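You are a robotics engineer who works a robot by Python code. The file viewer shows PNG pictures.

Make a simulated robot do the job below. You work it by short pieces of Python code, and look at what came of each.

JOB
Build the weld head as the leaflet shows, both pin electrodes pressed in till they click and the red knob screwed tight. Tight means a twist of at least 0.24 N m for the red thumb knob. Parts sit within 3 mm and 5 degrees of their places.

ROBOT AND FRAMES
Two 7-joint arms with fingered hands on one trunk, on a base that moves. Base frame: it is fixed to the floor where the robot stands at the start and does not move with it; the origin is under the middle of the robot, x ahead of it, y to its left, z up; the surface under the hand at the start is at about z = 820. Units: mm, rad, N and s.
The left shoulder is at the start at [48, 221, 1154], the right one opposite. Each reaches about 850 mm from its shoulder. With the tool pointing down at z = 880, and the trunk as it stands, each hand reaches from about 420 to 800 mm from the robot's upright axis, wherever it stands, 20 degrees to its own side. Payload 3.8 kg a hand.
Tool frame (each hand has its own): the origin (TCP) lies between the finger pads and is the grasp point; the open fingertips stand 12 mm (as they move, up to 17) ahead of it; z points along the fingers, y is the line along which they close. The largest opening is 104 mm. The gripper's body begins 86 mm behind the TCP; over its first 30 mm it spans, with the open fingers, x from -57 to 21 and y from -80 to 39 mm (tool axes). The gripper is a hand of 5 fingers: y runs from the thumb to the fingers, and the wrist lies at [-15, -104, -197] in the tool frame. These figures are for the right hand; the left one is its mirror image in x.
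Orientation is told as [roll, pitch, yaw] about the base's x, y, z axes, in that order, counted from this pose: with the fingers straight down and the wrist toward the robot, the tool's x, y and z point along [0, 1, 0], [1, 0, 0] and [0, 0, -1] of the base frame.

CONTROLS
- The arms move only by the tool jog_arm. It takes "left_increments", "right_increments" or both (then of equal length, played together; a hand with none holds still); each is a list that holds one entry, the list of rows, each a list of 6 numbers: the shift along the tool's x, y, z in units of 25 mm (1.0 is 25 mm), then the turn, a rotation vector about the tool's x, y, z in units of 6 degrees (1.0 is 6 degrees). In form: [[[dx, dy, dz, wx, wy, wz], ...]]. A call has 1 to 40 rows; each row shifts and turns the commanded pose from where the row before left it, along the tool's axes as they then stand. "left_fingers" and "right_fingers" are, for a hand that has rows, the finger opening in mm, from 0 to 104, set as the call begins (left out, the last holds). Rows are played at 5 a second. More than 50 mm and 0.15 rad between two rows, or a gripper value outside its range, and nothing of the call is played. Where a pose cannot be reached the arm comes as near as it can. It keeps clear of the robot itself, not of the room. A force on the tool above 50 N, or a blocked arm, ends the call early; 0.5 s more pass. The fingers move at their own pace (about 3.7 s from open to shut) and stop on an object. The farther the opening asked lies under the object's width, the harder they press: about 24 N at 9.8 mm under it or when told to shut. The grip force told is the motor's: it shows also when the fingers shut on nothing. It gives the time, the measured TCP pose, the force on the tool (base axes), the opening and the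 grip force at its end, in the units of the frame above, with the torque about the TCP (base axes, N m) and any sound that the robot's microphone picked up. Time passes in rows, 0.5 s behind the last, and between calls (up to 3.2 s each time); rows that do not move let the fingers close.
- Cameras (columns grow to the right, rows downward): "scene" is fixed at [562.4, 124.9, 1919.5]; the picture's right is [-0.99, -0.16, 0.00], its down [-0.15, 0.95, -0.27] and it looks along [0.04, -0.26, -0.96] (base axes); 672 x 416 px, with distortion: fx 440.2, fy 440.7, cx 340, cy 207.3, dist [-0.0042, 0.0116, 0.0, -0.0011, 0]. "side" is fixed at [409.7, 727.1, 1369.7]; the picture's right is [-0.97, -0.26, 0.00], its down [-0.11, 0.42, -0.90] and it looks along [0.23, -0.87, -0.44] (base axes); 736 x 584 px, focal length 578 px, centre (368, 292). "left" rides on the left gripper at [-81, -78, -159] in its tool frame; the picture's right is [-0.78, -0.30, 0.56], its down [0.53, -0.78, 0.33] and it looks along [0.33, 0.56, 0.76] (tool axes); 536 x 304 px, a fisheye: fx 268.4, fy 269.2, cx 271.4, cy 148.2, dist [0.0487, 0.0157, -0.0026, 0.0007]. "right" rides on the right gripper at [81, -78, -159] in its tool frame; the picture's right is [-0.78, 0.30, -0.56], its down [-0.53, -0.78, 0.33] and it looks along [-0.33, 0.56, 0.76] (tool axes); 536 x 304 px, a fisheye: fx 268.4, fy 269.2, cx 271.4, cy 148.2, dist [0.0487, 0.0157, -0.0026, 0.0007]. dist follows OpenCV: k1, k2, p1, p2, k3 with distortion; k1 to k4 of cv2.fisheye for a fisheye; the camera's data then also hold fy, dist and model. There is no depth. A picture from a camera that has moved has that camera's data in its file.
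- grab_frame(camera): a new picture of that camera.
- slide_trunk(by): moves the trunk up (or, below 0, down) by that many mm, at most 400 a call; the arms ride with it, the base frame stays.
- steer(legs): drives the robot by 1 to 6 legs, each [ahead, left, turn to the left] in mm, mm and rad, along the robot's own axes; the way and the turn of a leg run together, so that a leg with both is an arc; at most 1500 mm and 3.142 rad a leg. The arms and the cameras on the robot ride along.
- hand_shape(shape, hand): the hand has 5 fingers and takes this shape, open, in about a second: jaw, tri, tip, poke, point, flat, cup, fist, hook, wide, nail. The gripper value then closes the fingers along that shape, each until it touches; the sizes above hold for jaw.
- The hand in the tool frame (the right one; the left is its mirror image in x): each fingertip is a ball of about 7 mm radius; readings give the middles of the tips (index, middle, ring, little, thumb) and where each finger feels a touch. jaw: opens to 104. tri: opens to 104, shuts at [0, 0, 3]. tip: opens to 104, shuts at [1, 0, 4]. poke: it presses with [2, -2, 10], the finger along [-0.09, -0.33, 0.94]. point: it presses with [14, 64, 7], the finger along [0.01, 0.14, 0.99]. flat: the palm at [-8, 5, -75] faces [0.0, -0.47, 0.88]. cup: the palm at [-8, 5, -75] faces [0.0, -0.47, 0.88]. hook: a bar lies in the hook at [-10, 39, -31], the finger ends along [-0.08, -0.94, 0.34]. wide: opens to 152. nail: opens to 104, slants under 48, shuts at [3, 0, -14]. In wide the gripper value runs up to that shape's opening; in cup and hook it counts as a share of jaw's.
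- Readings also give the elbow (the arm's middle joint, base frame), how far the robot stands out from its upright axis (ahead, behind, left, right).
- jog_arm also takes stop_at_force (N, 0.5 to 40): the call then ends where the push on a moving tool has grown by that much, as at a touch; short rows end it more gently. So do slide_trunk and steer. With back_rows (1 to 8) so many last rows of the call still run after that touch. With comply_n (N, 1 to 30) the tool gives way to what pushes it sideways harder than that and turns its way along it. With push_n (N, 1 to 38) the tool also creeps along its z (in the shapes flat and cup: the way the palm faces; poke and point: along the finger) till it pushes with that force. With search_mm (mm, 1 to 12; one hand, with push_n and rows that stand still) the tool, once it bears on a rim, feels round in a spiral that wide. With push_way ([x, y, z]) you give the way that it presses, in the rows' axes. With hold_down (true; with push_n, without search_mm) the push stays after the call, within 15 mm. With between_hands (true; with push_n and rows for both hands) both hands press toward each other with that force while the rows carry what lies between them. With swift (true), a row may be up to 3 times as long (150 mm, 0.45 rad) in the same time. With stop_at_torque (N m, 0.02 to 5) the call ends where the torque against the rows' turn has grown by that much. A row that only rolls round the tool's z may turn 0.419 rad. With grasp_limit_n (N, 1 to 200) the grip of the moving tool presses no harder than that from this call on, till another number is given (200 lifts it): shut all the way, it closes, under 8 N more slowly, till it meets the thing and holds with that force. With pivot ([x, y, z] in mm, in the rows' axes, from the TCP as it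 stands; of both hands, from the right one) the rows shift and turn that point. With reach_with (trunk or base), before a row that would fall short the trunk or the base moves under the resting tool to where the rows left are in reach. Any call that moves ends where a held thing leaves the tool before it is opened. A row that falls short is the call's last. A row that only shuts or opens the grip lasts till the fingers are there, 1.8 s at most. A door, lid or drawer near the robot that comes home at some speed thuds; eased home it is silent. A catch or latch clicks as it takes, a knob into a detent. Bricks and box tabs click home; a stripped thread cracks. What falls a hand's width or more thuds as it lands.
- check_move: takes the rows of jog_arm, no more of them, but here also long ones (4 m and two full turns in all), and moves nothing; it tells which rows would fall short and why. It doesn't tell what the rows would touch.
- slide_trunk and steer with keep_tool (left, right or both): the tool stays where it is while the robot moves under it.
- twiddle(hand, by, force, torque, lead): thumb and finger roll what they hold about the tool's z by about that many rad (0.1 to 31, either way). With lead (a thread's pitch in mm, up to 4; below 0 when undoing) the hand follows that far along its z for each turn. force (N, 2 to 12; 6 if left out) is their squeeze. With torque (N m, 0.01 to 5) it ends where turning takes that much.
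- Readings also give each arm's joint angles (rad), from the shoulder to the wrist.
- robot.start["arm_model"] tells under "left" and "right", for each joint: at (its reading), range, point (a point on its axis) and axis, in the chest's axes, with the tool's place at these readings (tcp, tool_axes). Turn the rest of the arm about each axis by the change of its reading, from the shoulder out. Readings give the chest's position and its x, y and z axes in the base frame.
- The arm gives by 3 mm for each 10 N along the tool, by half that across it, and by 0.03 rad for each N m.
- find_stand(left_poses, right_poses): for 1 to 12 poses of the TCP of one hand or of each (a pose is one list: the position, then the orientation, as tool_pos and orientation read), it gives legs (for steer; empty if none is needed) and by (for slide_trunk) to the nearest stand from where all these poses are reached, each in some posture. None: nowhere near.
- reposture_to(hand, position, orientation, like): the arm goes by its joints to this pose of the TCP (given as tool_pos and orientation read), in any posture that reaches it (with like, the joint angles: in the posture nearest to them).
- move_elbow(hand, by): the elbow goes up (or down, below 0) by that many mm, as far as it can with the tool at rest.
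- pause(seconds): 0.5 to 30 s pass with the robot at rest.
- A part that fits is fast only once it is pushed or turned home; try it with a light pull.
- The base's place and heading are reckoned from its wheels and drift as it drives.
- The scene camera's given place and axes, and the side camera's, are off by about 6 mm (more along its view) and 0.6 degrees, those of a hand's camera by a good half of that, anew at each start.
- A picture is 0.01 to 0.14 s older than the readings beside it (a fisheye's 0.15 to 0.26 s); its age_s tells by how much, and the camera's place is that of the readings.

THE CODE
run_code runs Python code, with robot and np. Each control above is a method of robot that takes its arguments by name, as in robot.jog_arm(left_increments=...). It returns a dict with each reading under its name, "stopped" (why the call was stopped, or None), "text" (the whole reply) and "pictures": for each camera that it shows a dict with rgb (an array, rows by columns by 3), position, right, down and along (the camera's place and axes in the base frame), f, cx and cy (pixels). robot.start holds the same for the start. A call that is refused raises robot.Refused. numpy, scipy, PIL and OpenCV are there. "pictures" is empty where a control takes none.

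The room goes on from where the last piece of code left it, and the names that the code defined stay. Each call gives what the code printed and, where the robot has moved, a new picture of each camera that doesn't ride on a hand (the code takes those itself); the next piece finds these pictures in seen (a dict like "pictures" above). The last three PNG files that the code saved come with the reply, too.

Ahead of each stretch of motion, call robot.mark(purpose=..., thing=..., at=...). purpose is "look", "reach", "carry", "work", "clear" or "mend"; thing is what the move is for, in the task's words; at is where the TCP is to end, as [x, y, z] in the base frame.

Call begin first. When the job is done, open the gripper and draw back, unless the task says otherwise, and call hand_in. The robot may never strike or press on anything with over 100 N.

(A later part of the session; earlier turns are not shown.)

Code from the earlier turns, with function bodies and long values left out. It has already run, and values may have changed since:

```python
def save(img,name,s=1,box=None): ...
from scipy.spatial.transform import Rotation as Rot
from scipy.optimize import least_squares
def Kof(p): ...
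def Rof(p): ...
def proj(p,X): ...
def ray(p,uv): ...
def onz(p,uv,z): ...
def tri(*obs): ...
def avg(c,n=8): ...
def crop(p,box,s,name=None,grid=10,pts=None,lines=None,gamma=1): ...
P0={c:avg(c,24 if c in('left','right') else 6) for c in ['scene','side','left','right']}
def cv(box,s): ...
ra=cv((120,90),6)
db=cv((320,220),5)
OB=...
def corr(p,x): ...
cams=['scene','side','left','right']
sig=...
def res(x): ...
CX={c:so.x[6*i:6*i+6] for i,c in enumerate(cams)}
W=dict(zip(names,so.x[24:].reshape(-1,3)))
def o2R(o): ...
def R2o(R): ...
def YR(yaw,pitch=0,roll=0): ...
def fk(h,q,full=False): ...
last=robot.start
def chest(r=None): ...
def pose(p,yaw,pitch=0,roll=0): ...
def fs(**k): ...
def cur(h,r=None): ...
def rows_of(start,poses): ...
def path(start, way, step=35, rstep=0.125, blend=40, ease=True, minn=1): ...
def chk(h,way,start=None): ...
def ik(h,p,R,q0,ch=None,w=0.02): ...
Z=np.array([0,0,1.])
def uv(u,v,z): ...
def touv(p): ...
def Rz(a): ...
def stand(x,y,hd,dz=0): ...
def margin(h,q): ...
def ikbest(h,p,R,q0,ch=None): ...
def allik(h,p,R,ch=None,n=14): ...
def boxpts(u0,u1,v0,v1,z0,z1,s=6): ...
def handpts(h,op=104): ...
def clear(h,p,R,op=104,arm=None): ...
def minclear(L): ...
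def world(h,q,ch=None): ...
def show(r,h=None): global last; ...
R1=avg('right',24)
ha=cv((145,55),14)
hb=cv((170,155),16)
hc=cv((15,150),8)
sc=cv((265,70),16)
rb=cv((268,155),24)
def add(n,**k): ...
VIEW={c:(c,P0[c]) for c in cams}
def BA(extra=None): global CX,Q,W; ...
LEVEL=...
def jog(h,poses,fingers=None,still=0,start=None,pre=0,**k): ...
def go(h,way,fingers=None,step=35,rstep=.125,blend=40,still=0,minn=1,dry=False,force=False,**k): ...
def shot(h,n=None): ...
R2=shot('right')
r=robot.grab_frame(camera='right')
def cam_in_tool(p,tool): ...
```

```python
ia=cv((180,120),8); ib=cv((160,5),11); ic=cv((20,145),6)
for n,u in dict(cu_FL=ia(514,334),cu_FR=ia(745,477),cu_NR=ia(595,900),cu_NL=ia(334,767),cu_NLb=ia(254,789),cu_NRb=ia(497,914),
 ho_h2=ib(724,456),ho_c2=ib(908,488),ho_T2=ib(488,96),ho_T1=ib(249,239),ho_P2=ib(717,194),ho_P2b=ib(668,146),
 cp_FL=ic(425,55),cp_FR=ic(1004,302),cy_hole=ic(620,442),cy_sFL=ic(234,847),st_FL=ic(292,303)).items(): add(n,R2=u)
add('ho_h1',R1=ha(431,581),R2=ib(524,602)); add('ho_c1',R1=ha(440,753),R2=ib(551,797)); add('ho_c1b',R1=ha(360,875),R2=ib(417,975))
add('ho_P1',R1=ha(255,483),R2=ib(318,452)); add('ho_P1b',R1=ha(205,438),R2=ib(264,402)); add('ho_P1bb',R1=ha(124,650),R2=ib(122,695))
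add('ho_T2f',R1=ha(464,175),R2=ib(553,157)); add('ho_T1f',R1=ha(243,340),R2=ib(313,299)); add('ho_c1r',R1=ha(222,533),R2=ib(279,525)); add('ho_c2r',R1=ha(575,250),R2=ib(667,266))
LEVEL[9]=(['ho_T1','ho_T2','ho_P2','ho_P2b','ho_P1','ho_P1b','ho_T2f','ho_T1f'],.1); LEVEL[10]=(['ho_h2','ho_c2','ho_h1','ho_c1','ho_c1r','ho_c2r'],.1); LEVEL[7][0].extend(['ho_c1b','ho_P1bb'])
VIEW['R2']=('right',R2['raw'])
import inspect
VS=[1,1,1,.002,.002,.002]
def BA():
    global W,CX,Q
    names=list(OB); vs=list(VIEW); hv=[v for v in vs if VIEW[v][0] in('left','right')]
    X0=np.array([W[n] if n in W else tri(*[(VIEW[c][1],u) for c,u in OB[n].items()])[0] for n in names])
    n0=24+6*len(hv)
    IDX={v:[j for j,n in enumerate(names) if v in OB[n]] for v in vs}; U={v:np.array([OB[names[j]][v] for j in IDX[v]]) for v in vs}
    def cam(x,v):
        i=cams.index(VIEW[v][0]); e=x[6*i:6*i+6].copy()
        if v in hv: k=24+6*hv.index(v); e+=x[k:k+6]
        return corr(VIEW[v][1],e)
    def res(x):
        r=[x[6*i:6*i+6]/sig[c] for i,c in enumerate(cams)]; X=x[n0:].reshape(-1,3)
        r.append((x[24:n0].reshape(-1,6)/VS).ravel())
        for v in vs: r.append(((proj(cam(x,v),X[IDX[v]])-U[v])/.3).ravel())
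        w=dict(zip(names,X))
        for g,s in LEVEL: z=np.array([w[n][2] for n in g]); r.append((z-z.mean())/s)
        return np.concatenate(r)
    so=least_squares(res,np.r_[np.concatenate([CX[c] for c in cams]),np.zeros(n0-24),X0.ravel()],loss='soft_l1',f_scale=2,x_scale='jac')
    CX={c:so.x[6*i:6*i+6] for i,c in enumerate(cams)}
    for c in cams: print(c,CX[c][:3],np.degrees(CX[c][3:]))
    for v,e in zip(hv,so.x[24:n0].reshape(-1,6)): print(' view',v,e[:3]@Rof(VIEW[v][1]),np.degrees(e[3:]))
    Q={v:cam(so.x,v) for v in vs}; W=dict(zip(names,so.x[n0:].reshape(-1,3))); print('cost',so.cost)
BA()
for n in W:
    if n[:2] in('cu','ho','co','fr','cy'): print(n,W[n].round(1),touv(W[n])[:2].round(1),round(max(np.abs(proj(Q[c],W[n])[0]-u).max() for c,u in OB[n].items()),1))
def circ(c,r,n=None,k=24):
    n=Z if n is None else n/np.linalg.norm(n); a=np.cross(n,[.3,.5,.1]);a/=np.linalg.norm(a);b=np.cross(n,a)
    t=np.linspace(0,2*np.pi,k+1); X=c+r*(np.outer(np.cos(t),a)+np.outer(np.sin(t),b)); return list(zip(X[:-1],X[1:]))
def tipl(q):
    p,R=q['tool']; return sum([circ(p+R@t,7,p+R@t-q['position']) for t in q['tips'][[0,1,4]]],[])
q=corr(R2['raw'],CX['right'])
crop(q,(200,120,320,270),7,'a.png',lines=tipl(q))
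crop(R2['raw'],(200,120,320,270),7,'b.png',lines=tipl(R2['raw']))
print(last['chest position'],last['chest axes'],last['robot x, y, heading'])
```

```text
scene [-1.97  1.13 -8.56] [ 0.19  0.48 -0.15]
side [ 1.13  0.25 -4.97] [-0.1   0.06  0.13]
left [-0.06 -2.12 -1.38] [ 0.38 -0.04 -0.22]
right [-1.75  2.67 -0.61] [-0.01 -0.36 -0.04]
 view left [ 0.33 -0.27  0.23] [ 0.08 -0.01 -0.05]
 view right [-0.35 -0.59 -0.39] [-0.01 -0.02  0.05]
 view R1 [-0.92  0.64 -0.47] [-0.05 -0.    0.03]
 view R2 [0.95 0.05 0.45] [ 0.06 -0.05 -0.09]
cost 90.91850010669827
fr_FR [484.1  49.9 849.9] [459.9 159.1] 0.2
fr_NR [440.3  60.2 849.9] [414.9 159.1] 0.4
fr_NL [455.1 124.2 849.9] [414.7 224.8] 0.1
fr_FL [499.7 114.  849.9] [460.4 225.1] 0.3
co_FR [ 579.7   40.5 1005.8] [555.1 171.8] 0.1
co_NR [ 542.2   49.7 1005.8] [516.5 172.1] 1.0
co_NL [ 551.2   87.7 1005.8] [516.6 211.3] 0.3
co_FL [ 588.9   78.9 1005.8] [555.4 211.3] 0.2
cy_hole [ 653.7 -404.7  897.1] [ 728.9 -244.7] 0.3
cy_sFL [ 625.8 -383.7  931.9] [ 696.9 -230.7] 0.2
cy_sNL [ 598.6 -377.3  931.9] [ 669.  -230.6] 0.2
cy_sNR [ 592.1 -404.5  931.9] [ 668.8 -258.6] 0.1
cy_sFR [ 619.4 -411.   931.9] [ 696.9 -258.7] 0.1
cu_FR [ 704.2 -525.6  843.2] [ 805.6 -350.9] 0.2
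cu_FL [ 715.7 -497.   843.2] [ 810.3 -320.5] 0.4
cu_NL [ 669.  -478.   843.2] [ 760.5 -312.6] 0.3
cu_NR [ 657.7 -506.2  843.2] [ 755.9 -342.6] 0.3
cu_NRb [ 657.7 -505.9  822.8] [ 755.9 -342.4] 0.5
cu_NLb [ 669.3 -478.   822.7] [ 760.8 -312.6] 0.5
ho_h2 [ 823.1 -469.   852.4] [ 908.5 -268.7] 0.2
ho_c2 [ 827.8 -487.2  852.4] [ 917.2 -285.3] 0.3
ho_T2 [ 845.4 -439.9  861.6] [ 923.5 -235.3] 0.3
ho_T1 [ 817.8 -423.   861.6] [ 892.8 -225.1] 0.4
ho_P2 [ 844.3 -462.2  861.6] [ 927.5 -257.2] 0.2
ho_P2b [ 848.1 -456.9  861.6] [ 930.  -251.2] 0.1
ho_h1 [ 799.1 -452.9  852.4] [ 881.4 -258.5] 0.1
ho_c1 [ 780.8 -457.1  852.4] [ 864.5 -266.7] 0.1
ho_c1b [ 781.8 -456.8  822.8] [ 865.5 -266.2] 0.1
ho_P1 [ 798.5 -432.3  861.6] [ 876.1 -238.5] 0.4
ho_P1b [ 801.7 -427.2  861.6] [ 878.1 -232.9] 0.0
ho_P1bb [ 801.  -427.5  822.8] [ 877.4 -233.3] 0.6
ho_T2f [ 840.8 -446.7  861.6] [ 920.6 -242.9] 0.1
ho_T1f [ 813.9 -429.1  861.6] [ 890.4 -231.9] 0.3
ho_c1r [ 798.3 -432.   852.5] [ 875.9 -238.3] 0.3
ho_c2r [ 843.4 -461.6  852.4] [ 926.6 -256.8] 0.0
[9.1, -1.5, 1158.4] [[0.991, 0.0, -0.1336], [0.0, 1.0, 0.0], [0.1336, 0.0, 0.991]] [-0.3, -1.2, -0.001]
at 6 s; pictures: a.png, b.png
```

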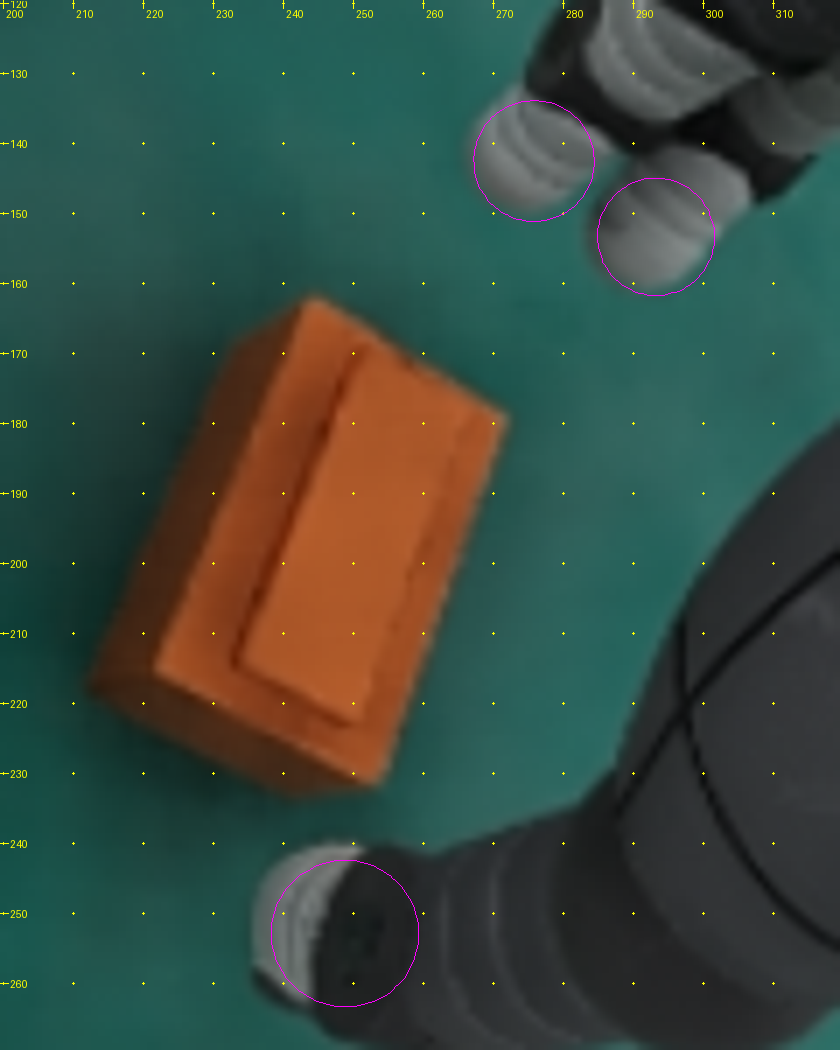

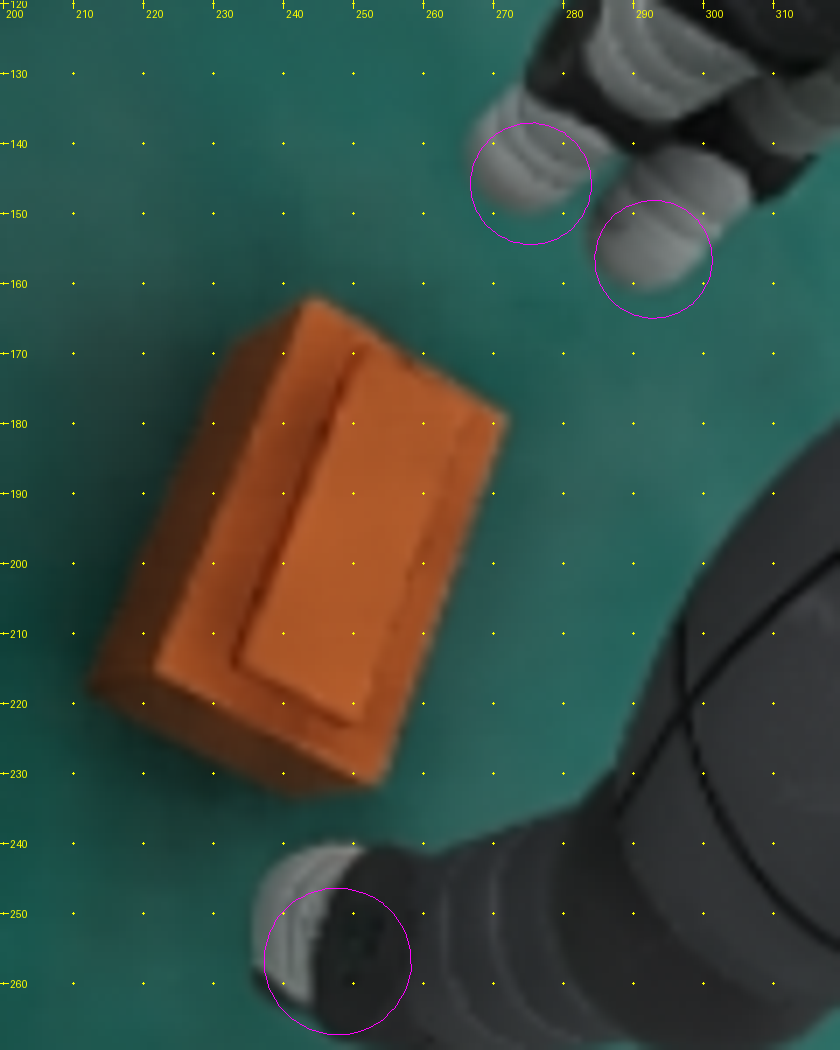

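```python
CIT={'right':[cam_in_tool(p,t) for p,t in [(P0['right'],cur('right',robot.start)),(R1,R1['tool']),(R2['raw'],R2['tool'])]],'left':[cam_in_tool(P0['left'],cur('left',robot.start))]}
go('right',[((686.2,-501.7,839.3),YR(-22.4))],fingers=66,step=14)
jog('right',[],fingers=42,still=5,grasp_limit_n=14)
print(last['right_fingertips'])
R3=shot('right'); crop(R3,(200,130,330,280),7,'a.png',lines=tipl(R3))
```

```text
t 7.6 stopped: None
  right [ 688.4 -498.9  838.4] [ -0.29  -0.06 -22.23] F [-0.1, -0.1, 0.1] T [-0.01, -0.02, -0.03] w 65.5 gf 0.1 q [ 1.32  0.75 -1.09  0.66  1.03 -0.85  0.34]
   right joints allow a turn about the tool's z of : [0.698, -0.349]
t 10.4 stopped: None
  right [ 687.8 -498.8  839.2] [ -0.29   0.06 -22.23] F [-0.4, 0.0, -0.3] T [0.02, -0.04, 0.02] w 45.5 gf 8.8 q [ 1.31  0.76 -1.1   0.68  1.03 -0.85  0.35]
   left_mean force : [-0.04, 0.15, -0.09]
   right_mean force : [0.08, -0.1, -0.02]
   right_touch : [[9.0, 25.3, 3.5], [-8.6, 25.0, 3.5], None, None, [-0.5, -24.2, 2.8]]
   right joints allow a turn about the tool's z of : [0.698, -0.349]
[[9.2, 31.3, 3.8], [-7.5, 29.5, 3.6], [-24.8, -3.7, -65.8], [-37.7, -5.6, -70.1], [-0.1, -30.2, 3.1]]
at 10 s; pictures: scene, side, a.png
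```

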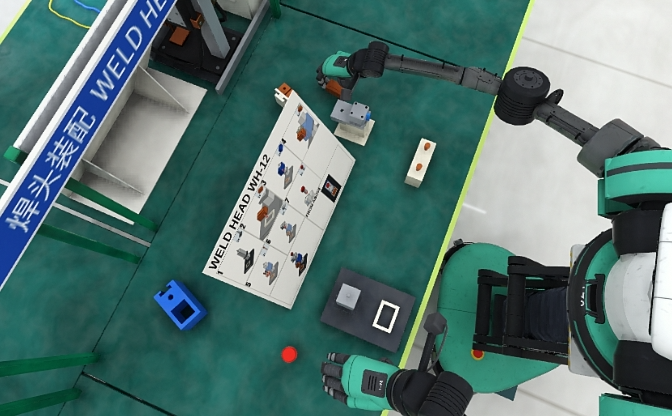

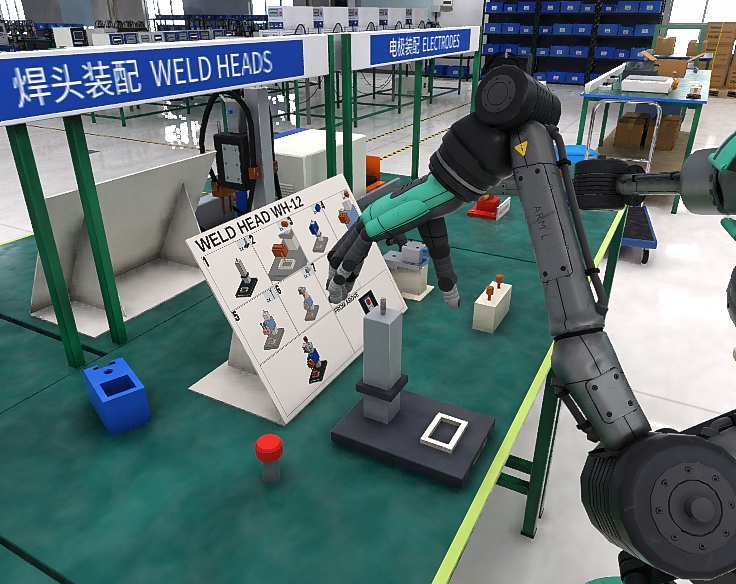

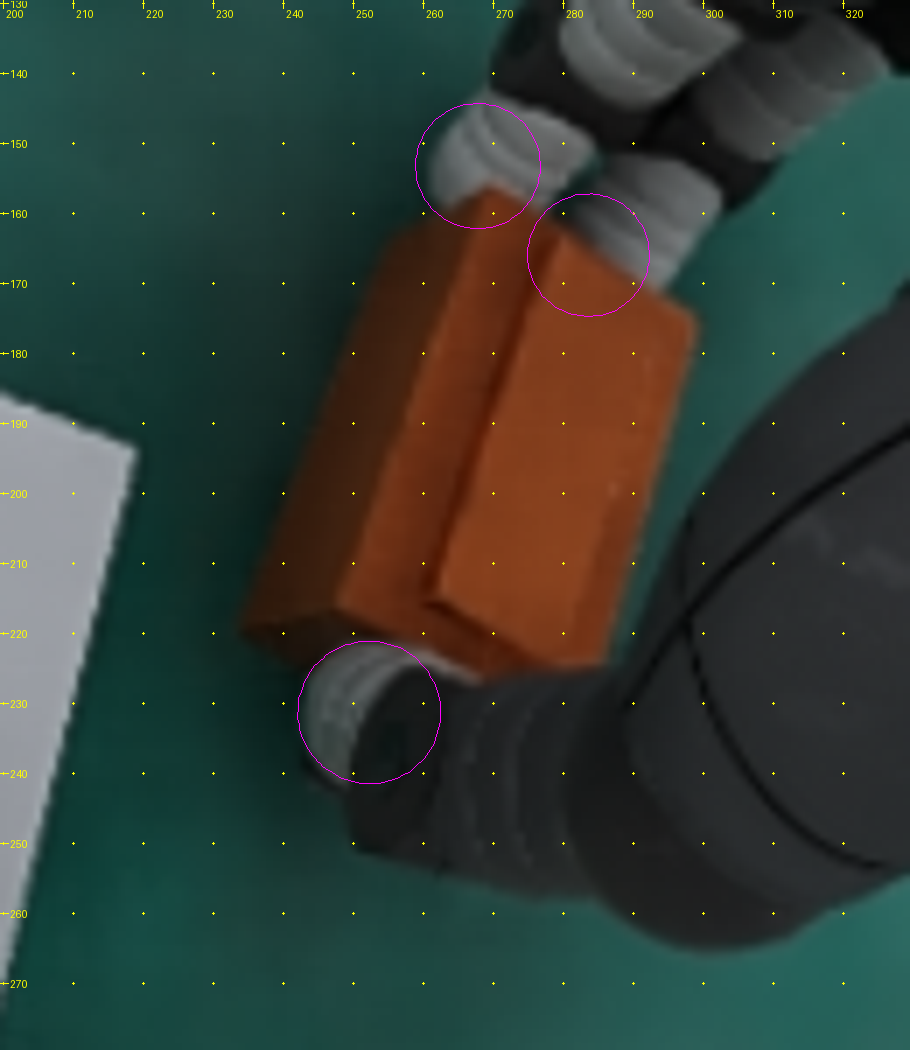

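```python
CMD={'right':(np.array([688.4,-499.4,839.8]),YR(-22.3)),'left':(np.array([521.2,184.9,1100.]),YR(0))}
def jog(h,poses,fingers=None,still=0,pre=0,**k):
    rows=[[0.]*6]*pre+rows_of(CMD[h],poses)+[[0.]*6]*still
    a={h+'_increments':[rows]}
    if fingers is not None: a[h+'_fingers']=fingers
    r=show(robot.jog_arm(**a,**k),h)
    if r['stopped'] or 'push_n' in k or 'comply_n' in k: CMD[h]=cur(h)
    elif poses: CMD[h]=poses[-1]
    print('   meas-cmd',cur(h)[0]-CMD[h][0],np.degrees(Rot.from_matrix(cur(h)[1]@CMD[h][1].T).as_rotvec()))
    return r
def sim(h,ps,op=104,q=None,ch=None,pr=True):
    q=np.array(last[h+'_joint angles']) if q is None else q; L=[];worst=0
    for p,R in ps:
        q,e=ik(h,p,R,q,ch); worst=max(worst,e); L.append(clear(h,p,R,op,world(h,q,ch)[2]))
    if pr: print('sim',len(ps),'rows',minclear(L),'err',round(worst,1),'q',q)
    return q
def go(h,way,fingers=None,step=35,rstep=.125,blend=40,still=0,minn=1,dry=False,force=False,**k):
    ps=path(CMD[h],way,step,rstep,blend,minn=minn)
    r=robot.check_move(**{h+'_increments':[rows_of(CMD[h],ps)]})
    bad=any('fall short' in x for x in r)
    if bad or dry: print(len(ps),'rows;',r['text'].split('\n')[0]); sim(h,ps,fingers or last[h+'_grip_width'])
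    if dry or (bad and not force): return None
    return jog(h,ps,fingers,still,**k)
FR=np.mean([W[n] for n in W if n[:2]=='fr'],0); print(FR)
way=[((680,-497,975),YR(-18)),((510,-170,975),YR(42)),((FR[0],FR[1]-10,925),YR(76.8)),((FR[0],FR[1],880),YR(76.8))]
go('right',way,dry=True,blend=60)
```

```text
[469.78  87.05 849.87]
25 rows; every row is in reach
sim 25 rows {'leaflet': 35, 'column': -10, 'cyl': 29, 'pins': 88, 'knob': 139, 'table': 17} err 0.0 q [ 1.25  0.38 -1.25  1.64  1.28 -1.09 -0.2 ]
at 10 s; pictures: scene, side
```

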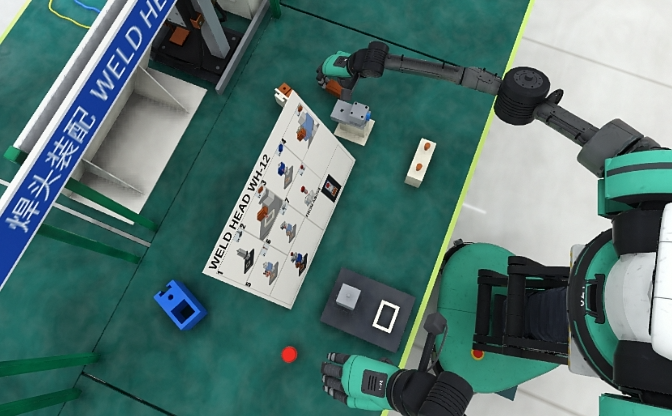

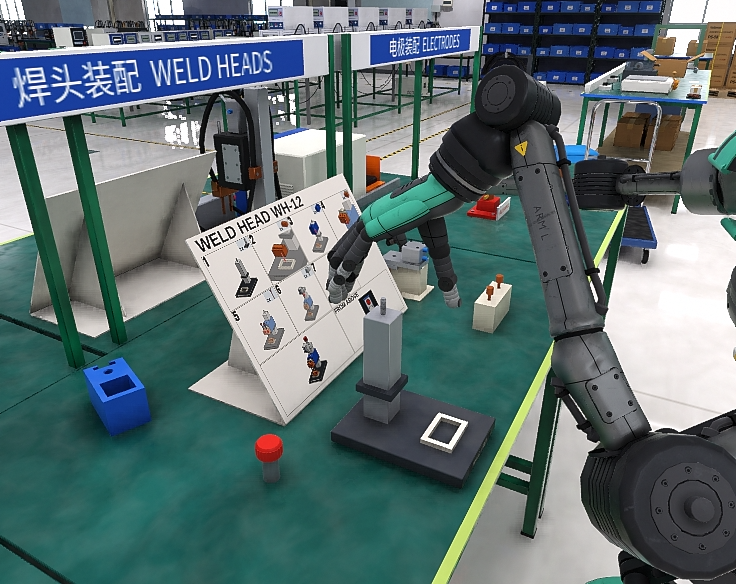

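```python
way=[((675,-497,985),YR(-18)),((450,-230,985),YR(42)),(uv(420,170,935),YR(76.8)),((FR[0],FR[1],880),YR(76.8))]
ps=path(CMD['right'],way,blend=60)
mc=minclear([clear('right',p,R,45) for p,R in ps]);print(mc)
if mc['column']>10 and mc['cyl']>25 and mc['leaflet']>25:
    robot.mark(purpose='carry',thing='copper block (lower electrode)',at=[470,87,860])
    go('right',way,fingers=37,blend=60,pre=1)
    R4=shot('right'); L4=shot('left'); D4=shot('side')
    frp=[W[n] for n in W if n[:2] in('fr','pl','co')]
    crop(R4,(190,120,340,280),7,'a.png',pts=frp,gamma=.8)
    crop(L4,(370,150,520,290),7,'b.png',pts=frp,gamma=.8)
    crop(D4,(400,370,490,470),11,'c.png',pts=frp,gamma=.8)
```

```text
{'leaflet': 65, 'column': 19, 'cyl': 38, 'pins': 66, 'knob': 139, 'table': 16}
t 12.5 stopped: stopped in row 9 (right hand): the held thing left the tool; the commanded pose is now the measured one
  right [ 626.1 -439.2  984.8] [-0.34 -0.34 -5.39] F [0.7, -0.6, 0.2] T [0.0, 0.0, 0.02] w 33.0 gf 0.0 q [ 1.43  1.12 -1.1   1.35  1.22 -1.13  0.29]
   right joints allow a turn about the tool's z of : [1.92, -1.047]
   heard : thud
   stopped in row 9 (right hand) : the held thing left the tool; the commanded pose is now the measured one
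   meas-cmd [0. 0. 0.] [0. 0. 0.]
at 12 s; pictures: scene, side, a.png, b.png, c.png
```

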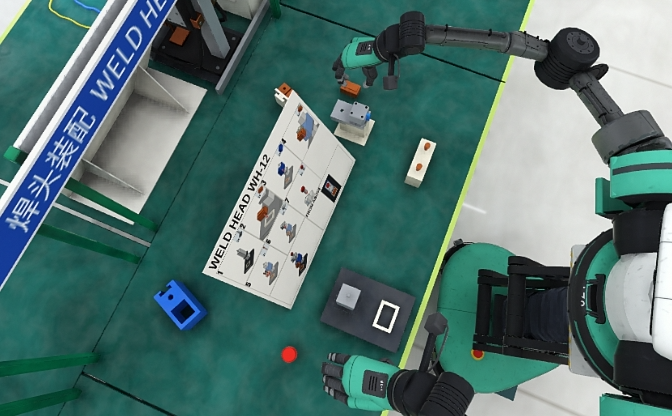

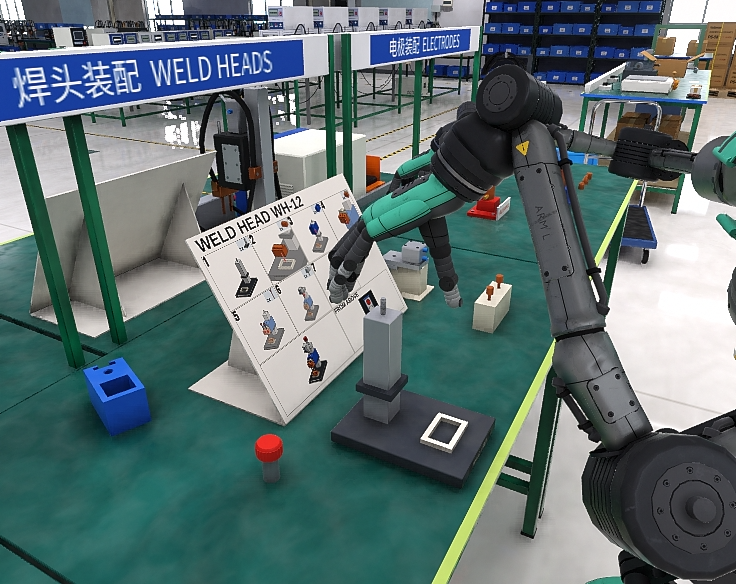

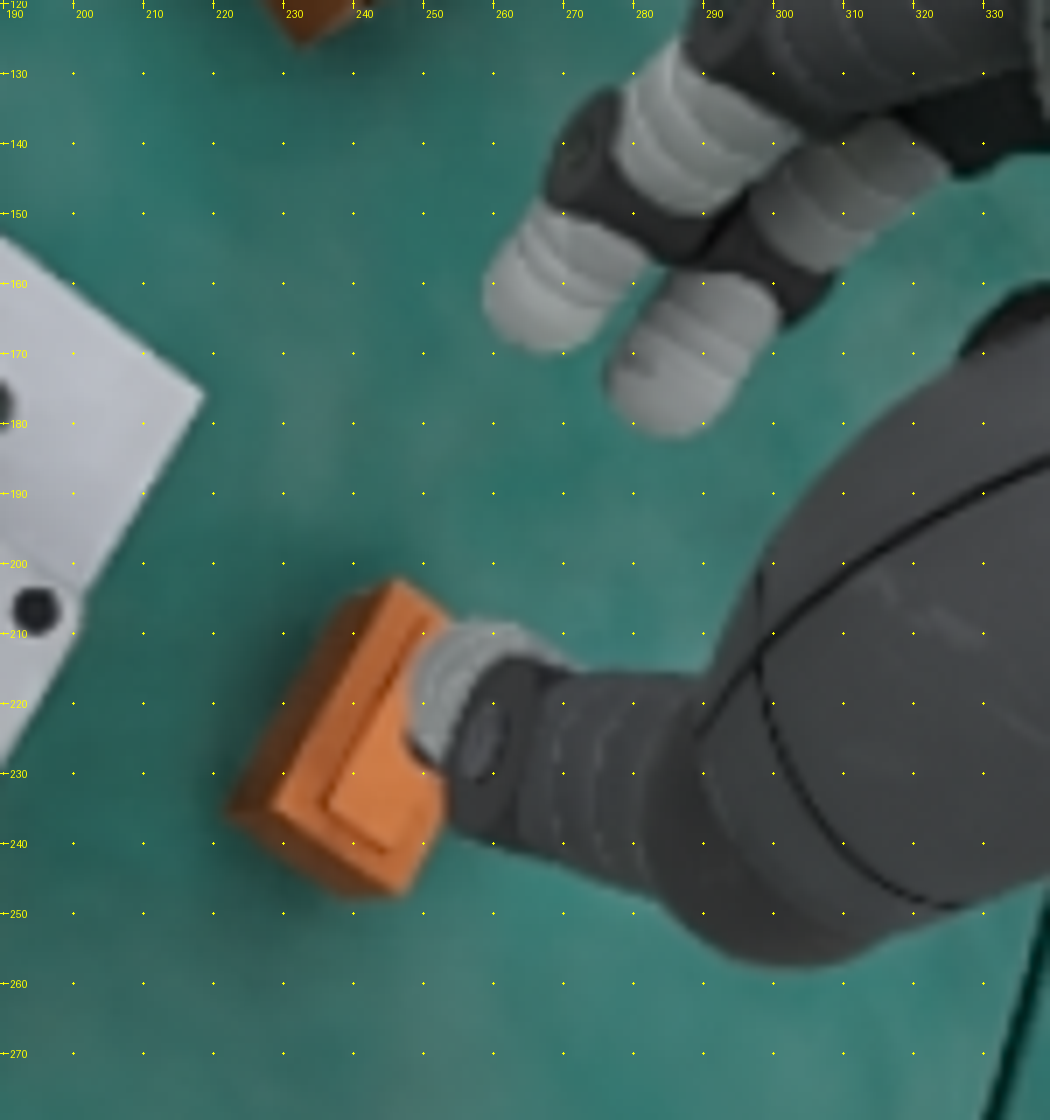

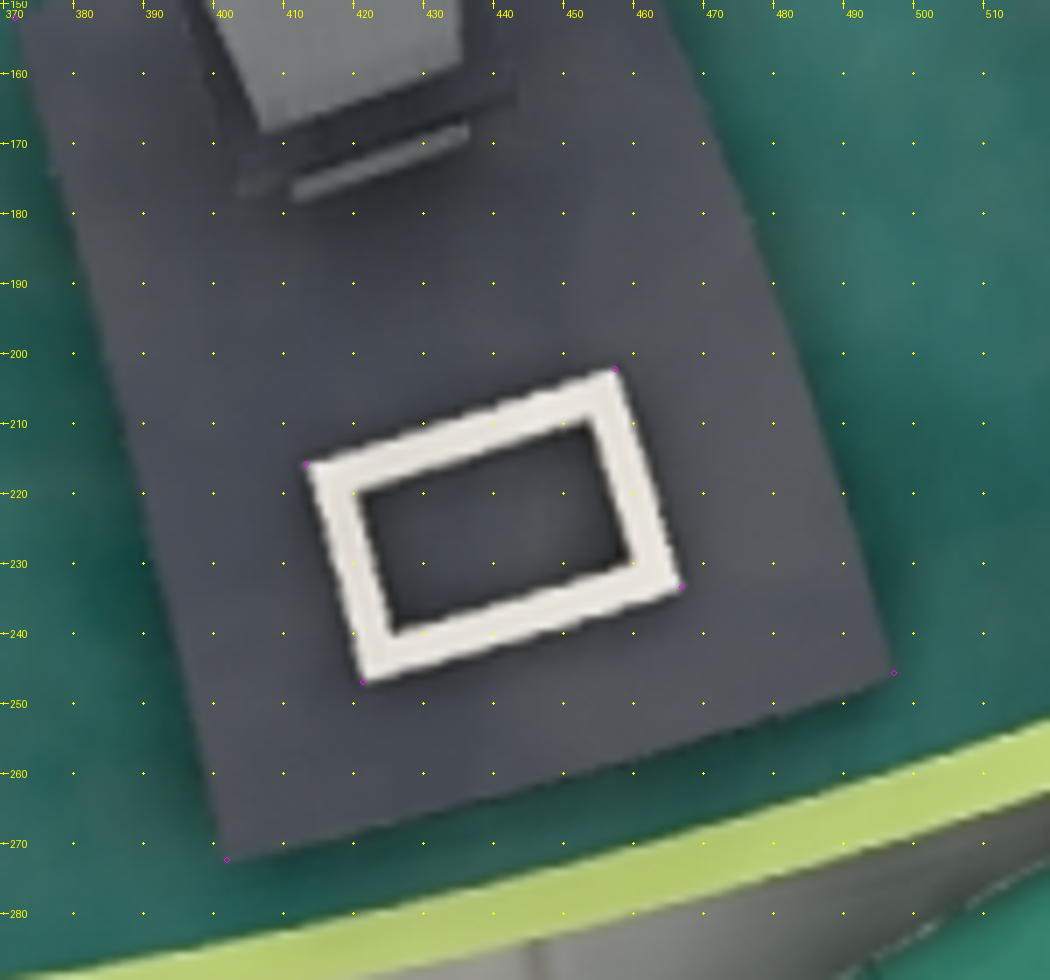

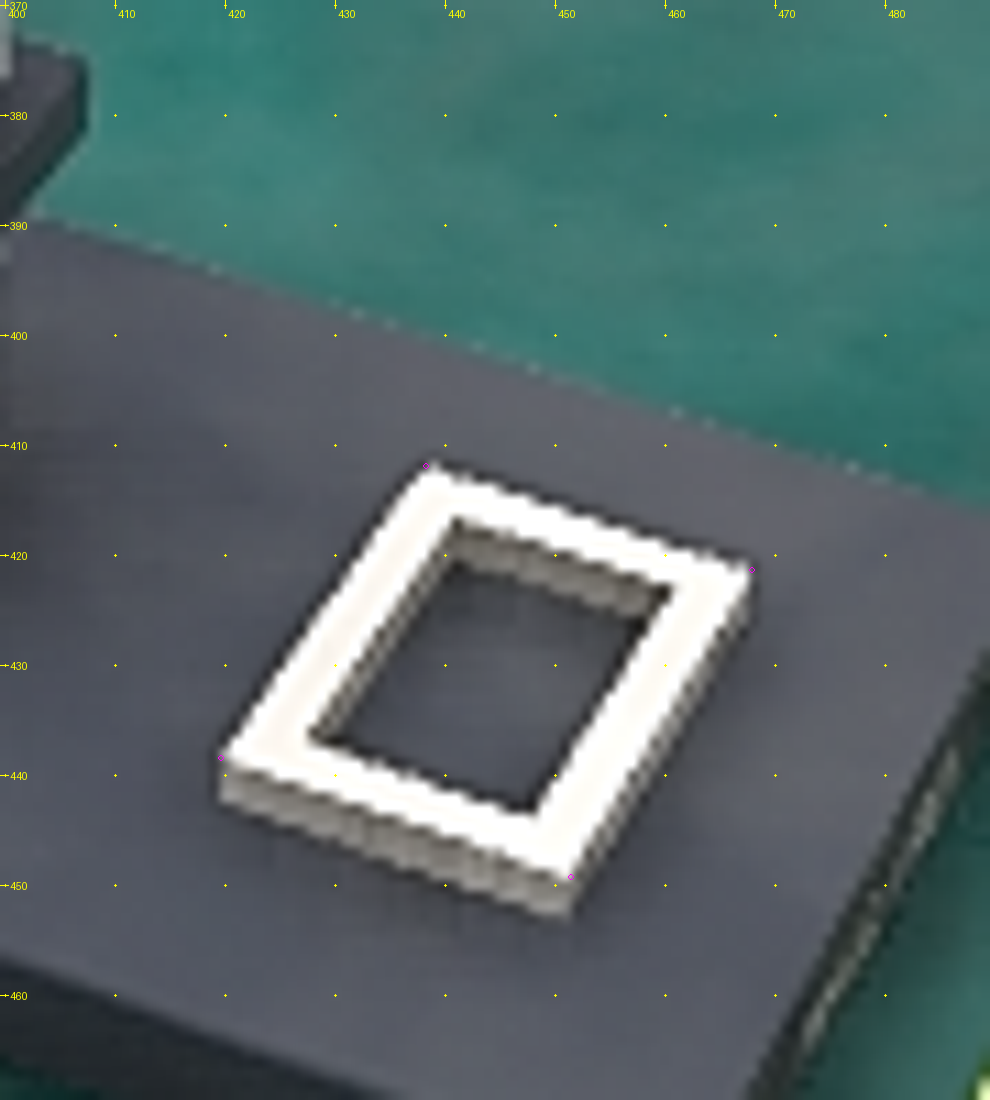

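```python
def fitpose(obs,x0,free=(0,1,5),prior=None,pr=True):
    # obs: list of (cam, model point, pixel); x = [x,y,z,rx,ry,yaw] (deg)
    x0=np.array(x0,float); free=list(free)
    def full(y): x=x0.copy(); x[free]=y; return x
    def f(y):
        x=full(y); R=Rot.from_euler('xyz',x[3:],degrees=True).as_matrix()
        r=np.concatenate([proj(c,x[:3]+R@np.array(m,float))[0]-u for c,m,u in obs])/.3
        return r if prior is None else np.r_[r,((x-x0)/np.array(prior))[free]]
    s=least_squares(f,x0[free],loss='soft_l1',f_scale=2); x=full(s.x)
    if pr: print('fit',x,'sd',np.sqrt(np.diag(np.linalg.pinv(s.jac.T@s.jac))),'res',(s.fun[:2*len(obs)]*.3).round(1))
    return x
def XF(x,M): return x[:3]+np.array(M,float)@Rot.from_euler('xyz',x[3:],degrees=True).as_matrix().T
def boxl(x0,x1,y0,y1,z0,z1):
    c=[(x0,y0),(x1,y0),(x1,y1),(x0,y1)];L=[]
    for i in range(4):
        a,b=c[i],c[(i+1)%4]; L+=[(a+(z0,),b+(z0,)),(a+(z1,),b+(z1,)),(a+(z0,),a+(z1,))]
    return L
def XL(x,L): return [XF(x,l) for l in L]
CU=dict(FL=(25.2,15.3,20.5),FR=(25.2,-15.3,20.5),NL=(-25.2,15.3,20.5),NR=(-25.2,-15.3,20.5),NLb=(-25.2,15.3,0),NRb=(-25.2,-15.3,0),FLb=(25.2,15.3,0))
CUL=boxl(-25.2,25.2,-15.3,15.3,0,20.5)
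c=cv((190,120),7)
xc=fitpose([(R4,CU['FL'],c(396,574)),(R4,CU['NL'],c(268,808)),(R4,CU['NR'],c(405,896)),(R4,CU['NLb'],c(218,818)),(R4,CU['NRb'],c(345,899))],[650,-497,822.8,0,0,-15])
c=cv((200,130),7)
x3=fitpose([(R3,CU['FL'],c(487,180)),(R3,CU['FR'],c(700,319)),(R3,CU['NL'],c(333,608)),(R3,CU['NLb'],c(238,632)),(R3,CU['FLb'],c(394,238))],[686,-501,822.8,0,0,-22],free=range(6))
S4=shot('scene');crop(S4,(265,65,385,150),9,'a.png',lines=XL(xc,CUL),pts=[W[n] for n in W if n[:2] in('cy','st','ho')])
crop(R4,(100,60,340,304),4,'b.png',lines=XL(xc,CUL),pts=[W[n] for n in W if n[:2] in('cy','st','ho','cp')])
print(last['text'])
```

```text
fit [ 640.77 -498.91  822.8     0.      0.    -12.45] sd [0.2  0.25 0.53] res [-0.4  0.1  0.  -0.1 -0.3  0.2  0.2 -0.5  0.5  0.3]
fit [ 686.73 -504.53  821.1    -1.19   -0.33  -21.77] sd [0.36 0.62 0.89 0.56 0.56 0.3 ] res [ 0.1  0.1  0.1  0.  -0.1 -0.1  0.2  0.1 -0.3 -0.1]
time_s: 12.5
left_tool_pos: [522.1, 184.9, 1099.0]
left_orientation: [-0.001, 0.0, 0.0]
left_wrist_force: [-0.7, 0.4, 0.0]
left_wrist_torque: [0.02, 0.0, -0.03]
left_grip_width: 103.7
left_gripper_force: 0.2
left_shape: jaw
left_fingertips: [[-6.2, 58.7, 3.7], [11.8, 59.7, 4.1], [28.1, 60.6, 0.8], [43.4, 56.7, -19.4], [-0.2, -59.1, 1.9]]
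left_joint angles: [1.168, 0.552, -0.436, 1.955, 0.724, -2.009, 0.627]
left_elbow: [281.4, 364.1, 1044.9]
right_tool_pos: [626.1, -439.2, 984.8]
right_orientation: [-0.006, -0.006, -0.094]
right_wrist_force: [0.7, -0.6, 0.2]
right_wrist_torque: [0.0, 0.0, 0.02]
right_grip_width: 33.0
right_gripper_force: 0.0
right_shape: tri
right_fingertips: [[9.0, 25.7, 4.9], [-8.4, 26.2, 4.2], [-25.0, -6.7, -56.0], [-35.4, -9.0, -62.4], [0.2, -26.1, 3.6]]
right_joint angles: [1.426, 1.121, -1.096, 1.346, 1.215, -1.134, 0.295]
right_elbow: [199.1, -474.7, 1125.9]
right joints allow a turn about the tool's z of: [1.92, -1.047]
trunk travel left (down, up): [-231.0, 225.0]
robot x, y, heading: [-0.3, -1.2, -0.001]
stands out: [687.0, 316.0, 439.0, 536.0]
chest position: [8.6, 0.1, 1159.4]
chest axes: [[0.9911, 0.0001, -0.1332], [-0.0001, 1.0, 0.0001], [0.1332, -0.0001, 0.9911]]
heard: thud
stopped in row 9 (right hand): the held thing left the tool; the commanded pose is now the measured one
at 12 s; pictures: a.png, b.png
```

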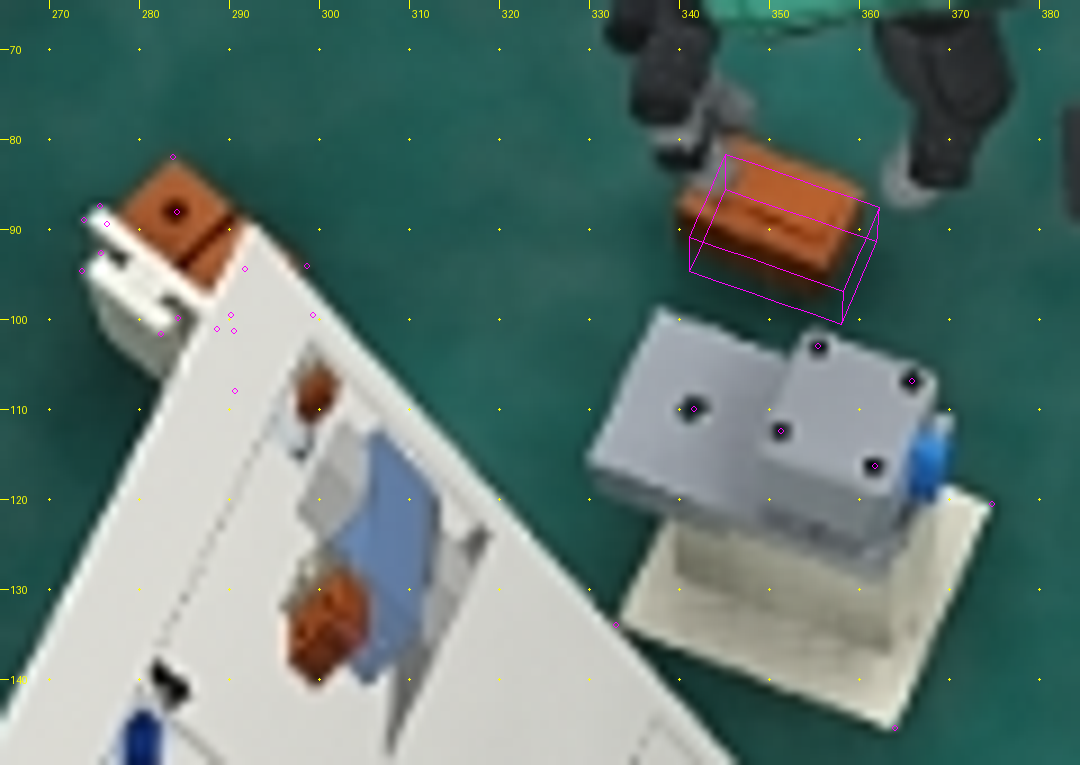

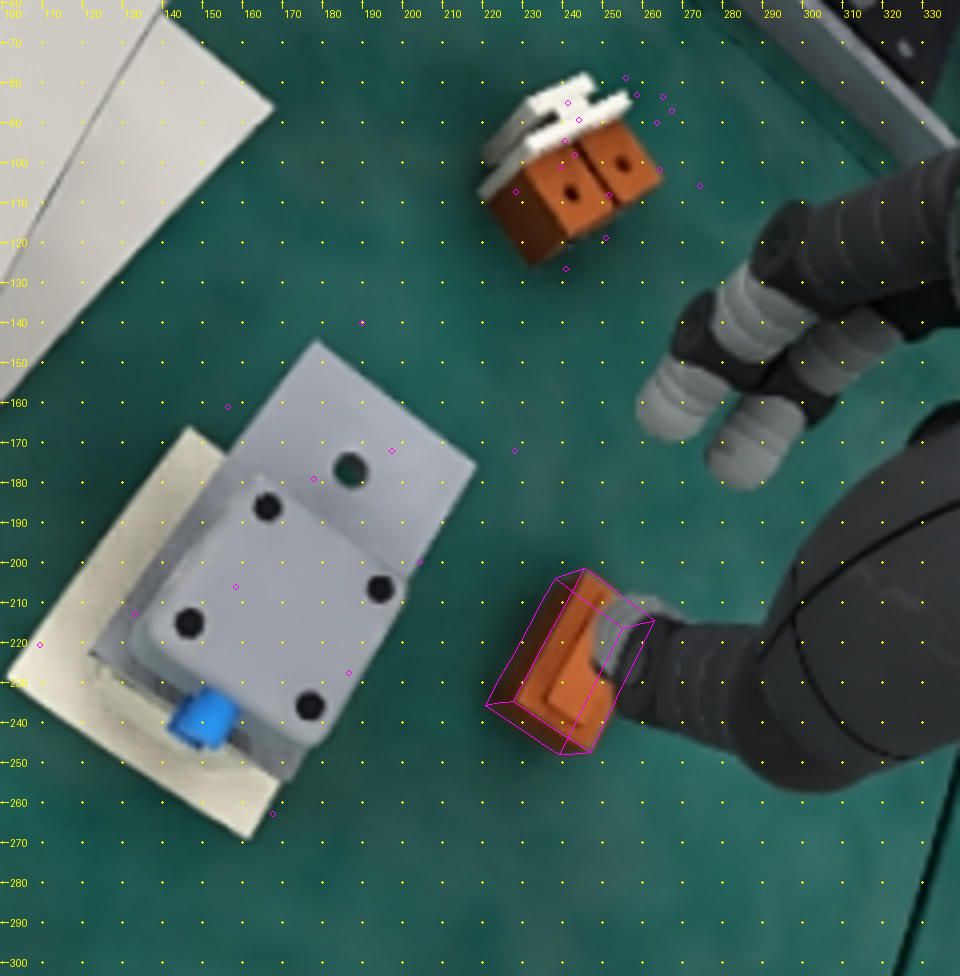

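```python
R5=shot('right'); print(R5['raw']['position'],R4['raw']['position'],R5['age_s'],np.abs(R5['rgb']-R4['rgb']).mean())
crop(R5,(100,60,340,304),4,'b.png',lines=XL(xc,CUL),pts=[W[n] for n in W if n[:2] in('cy','st','ho','cp')])
```

```text
[ 554.9 -350.  1143.8] [ 554.9 -350.  1143.8] 0.203 1.2657692213275726
at 12 s; pictures: b.png
```

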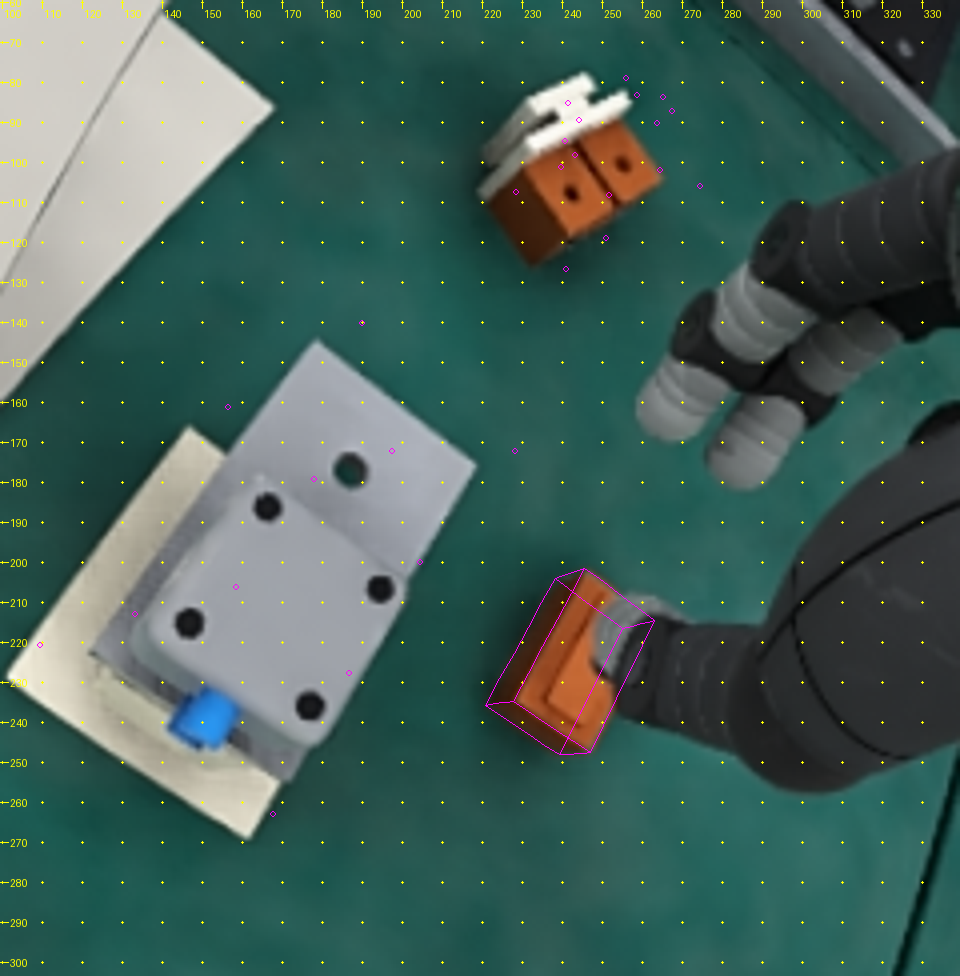

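```python
def locate(q,obs,prior=(20,20,20,.1,.1,.1)):
    X=np.array([o[0] for o in obs],float);U=np.array([o[1] for o in obs],float)
    s=least_squares(lambda e:np.r_[(proj(corr(q,e),X)-U).ravel()/.3,e/np.array(prior)],np.zeros(6),loss='soft_l1',f_scale=2,x_scale='jac')
    print('loc',s.x[:3]@Rof(q),np.degrees(s.x[3:]),(s.fun[:-6]*.3).round(1)); return corr(q,s.x)
c=cv((100,60),4)
R5c=locate(R5,[(W['cy_hole'],c(350,470)),(W['cy_sFL'],c(267,508)),(W['cy_sFR'],c(380,589)),(W['cy_sNL'],c(189,623)),(W['cy_sNR'],c(310,706)),(W['cp_FL'],c(316,339)),(W['cp_FR'],c(478,465)),(W['st_NR'],c(248,841)),(W['ho_h1'],c(571,192)),(W['ho_h2'],c(623,164))])
c=cv((190,120),7)
xc=fitpose([(R5c,CU['FL'],c(396,574)),(R5c,CU['NL'],c(268,808)),(R5c,CU['NR'],c(405,896)),(R5c,CU['NLb'],c(218,818)),(R5c,CU['NRb'],c(345,899))],[650,-497,822.8,0,0,-15])
print(touv(xc[:3]))
crop(S4,(325,65,385,120),14,'a.png',lines=XL(xc,CUL))
print(minclear([clear('right',np.r_[xc[:2],836],YR(xc[5]),66)]))
allik('right',np.r_[xc[:2],836],YR(xc[5]+90)); print('-'); allik('right',np.r_[xc[:2],836],YR(xc[5]-90))
```

```text
loc [ 9.73 -3.92 -2.18] [ 0.94 -1.09 -1.84] [ 0.3 -0.   0.  -0.  -0.  -0.1  0.   0.2 -0.1  0.1 -0.1 -0.1 -0.1 -0.1  0.  -0.   0.1 -0.  -0.1  0.2]
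fit [ 646.74 -506.41  822.8     0.      0.    -14.86] sd [0.21 0.25 0.52] res [-0.4 -0.   0.  -0.2 -0.2  0.3  0.1 -0.5  0.5  0.4]
[ 745.29 -345.35  822.8 ]
{'leaflet': 103, 'column': 424, 'cyl': 36, 'pins': 166, 'knob': 586, 'table': -1}
-
at 12 s; pictures: a.png
```

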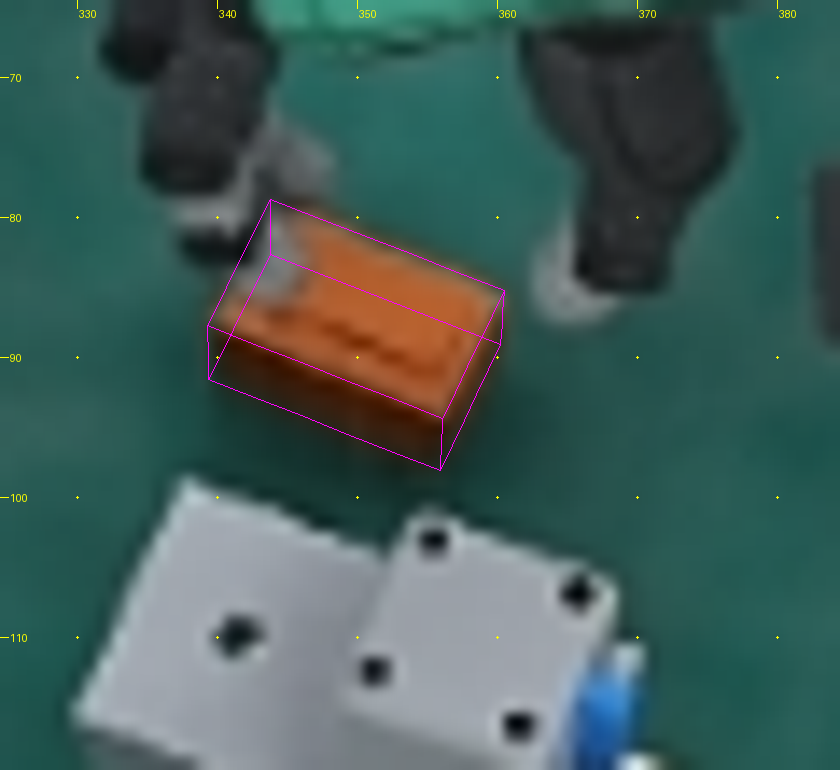

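```python
robot.mark(purpose='mend',thing='copper block (lower electrode)',at=[647,-506,835])
go('right',[((646.7,-506.4,945),YR(-14.9)),((646.7,-506.4,835.3),YR(-14.9))],fingers=70,step=22,blend=30,still=1)
if last['stopped'] is None and last['right_grip_width']>60:
    jog('right',[],fingers=0,still=6,grasp_limit_n=200)
    print(last['right_fingertips'])
R6=shot('right'); crop(R6,(200,130,330,280),7,'a.png',lines=XL(xc,CUL),gamma=.7)
```

```text
t 15.4 stopped: None
  right [ 645.1 -505.8  833.8] [ -0.11   0.06 -14.55] F [-0.3, 0.0, 0.2] T [0.01, -0.05, 0.0] w 67.7 gf 0.2 q [ 1.23  0.98 -1.15  0.97  1.18 -0.81  0.28]
   right joints allow a turn about the tool's z of : [1.222, -0.524]
   meas-cmd [-1.6  0.6 -1.5] [-0.1   0.08  0.35]
t 17.7 stopped: None
  right [ 645.3 -505.8  833.9] [ -0.11   0.06 -14.61] F [0.8, 0.0, 0.2] T [0.02, 0.01, 0.02] w 41.2 gf 23.8 q [ 1.23  0.98 -1.15  0.97  1.18 -0.82  0.28]
   left_mean force : [0.0, 0.18, 0.08]
   right_mean force : [0.35, -0.1, 0.02]
   right_touch : [[9.5, 25.5, 3.8], [-9.3, 25.0, 3.0], None, None, [0.4, -24.5, 3.1]]
   right joints allow a turn about the tool's z of : [1.222, -0.524]
   meas-cmd [-1.4  0.6 -1.4] [-0.1   0.08  0.29]
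[[9.2, 29.7, 3.7], [-8.6, 29.4, 2.3], [-25.0, -6.2, -64.3], [-35.7, -7.6, -68.8], [0.4, -28.8, 3.2]]
at 18 s; pictures: scene, side, a.png
```

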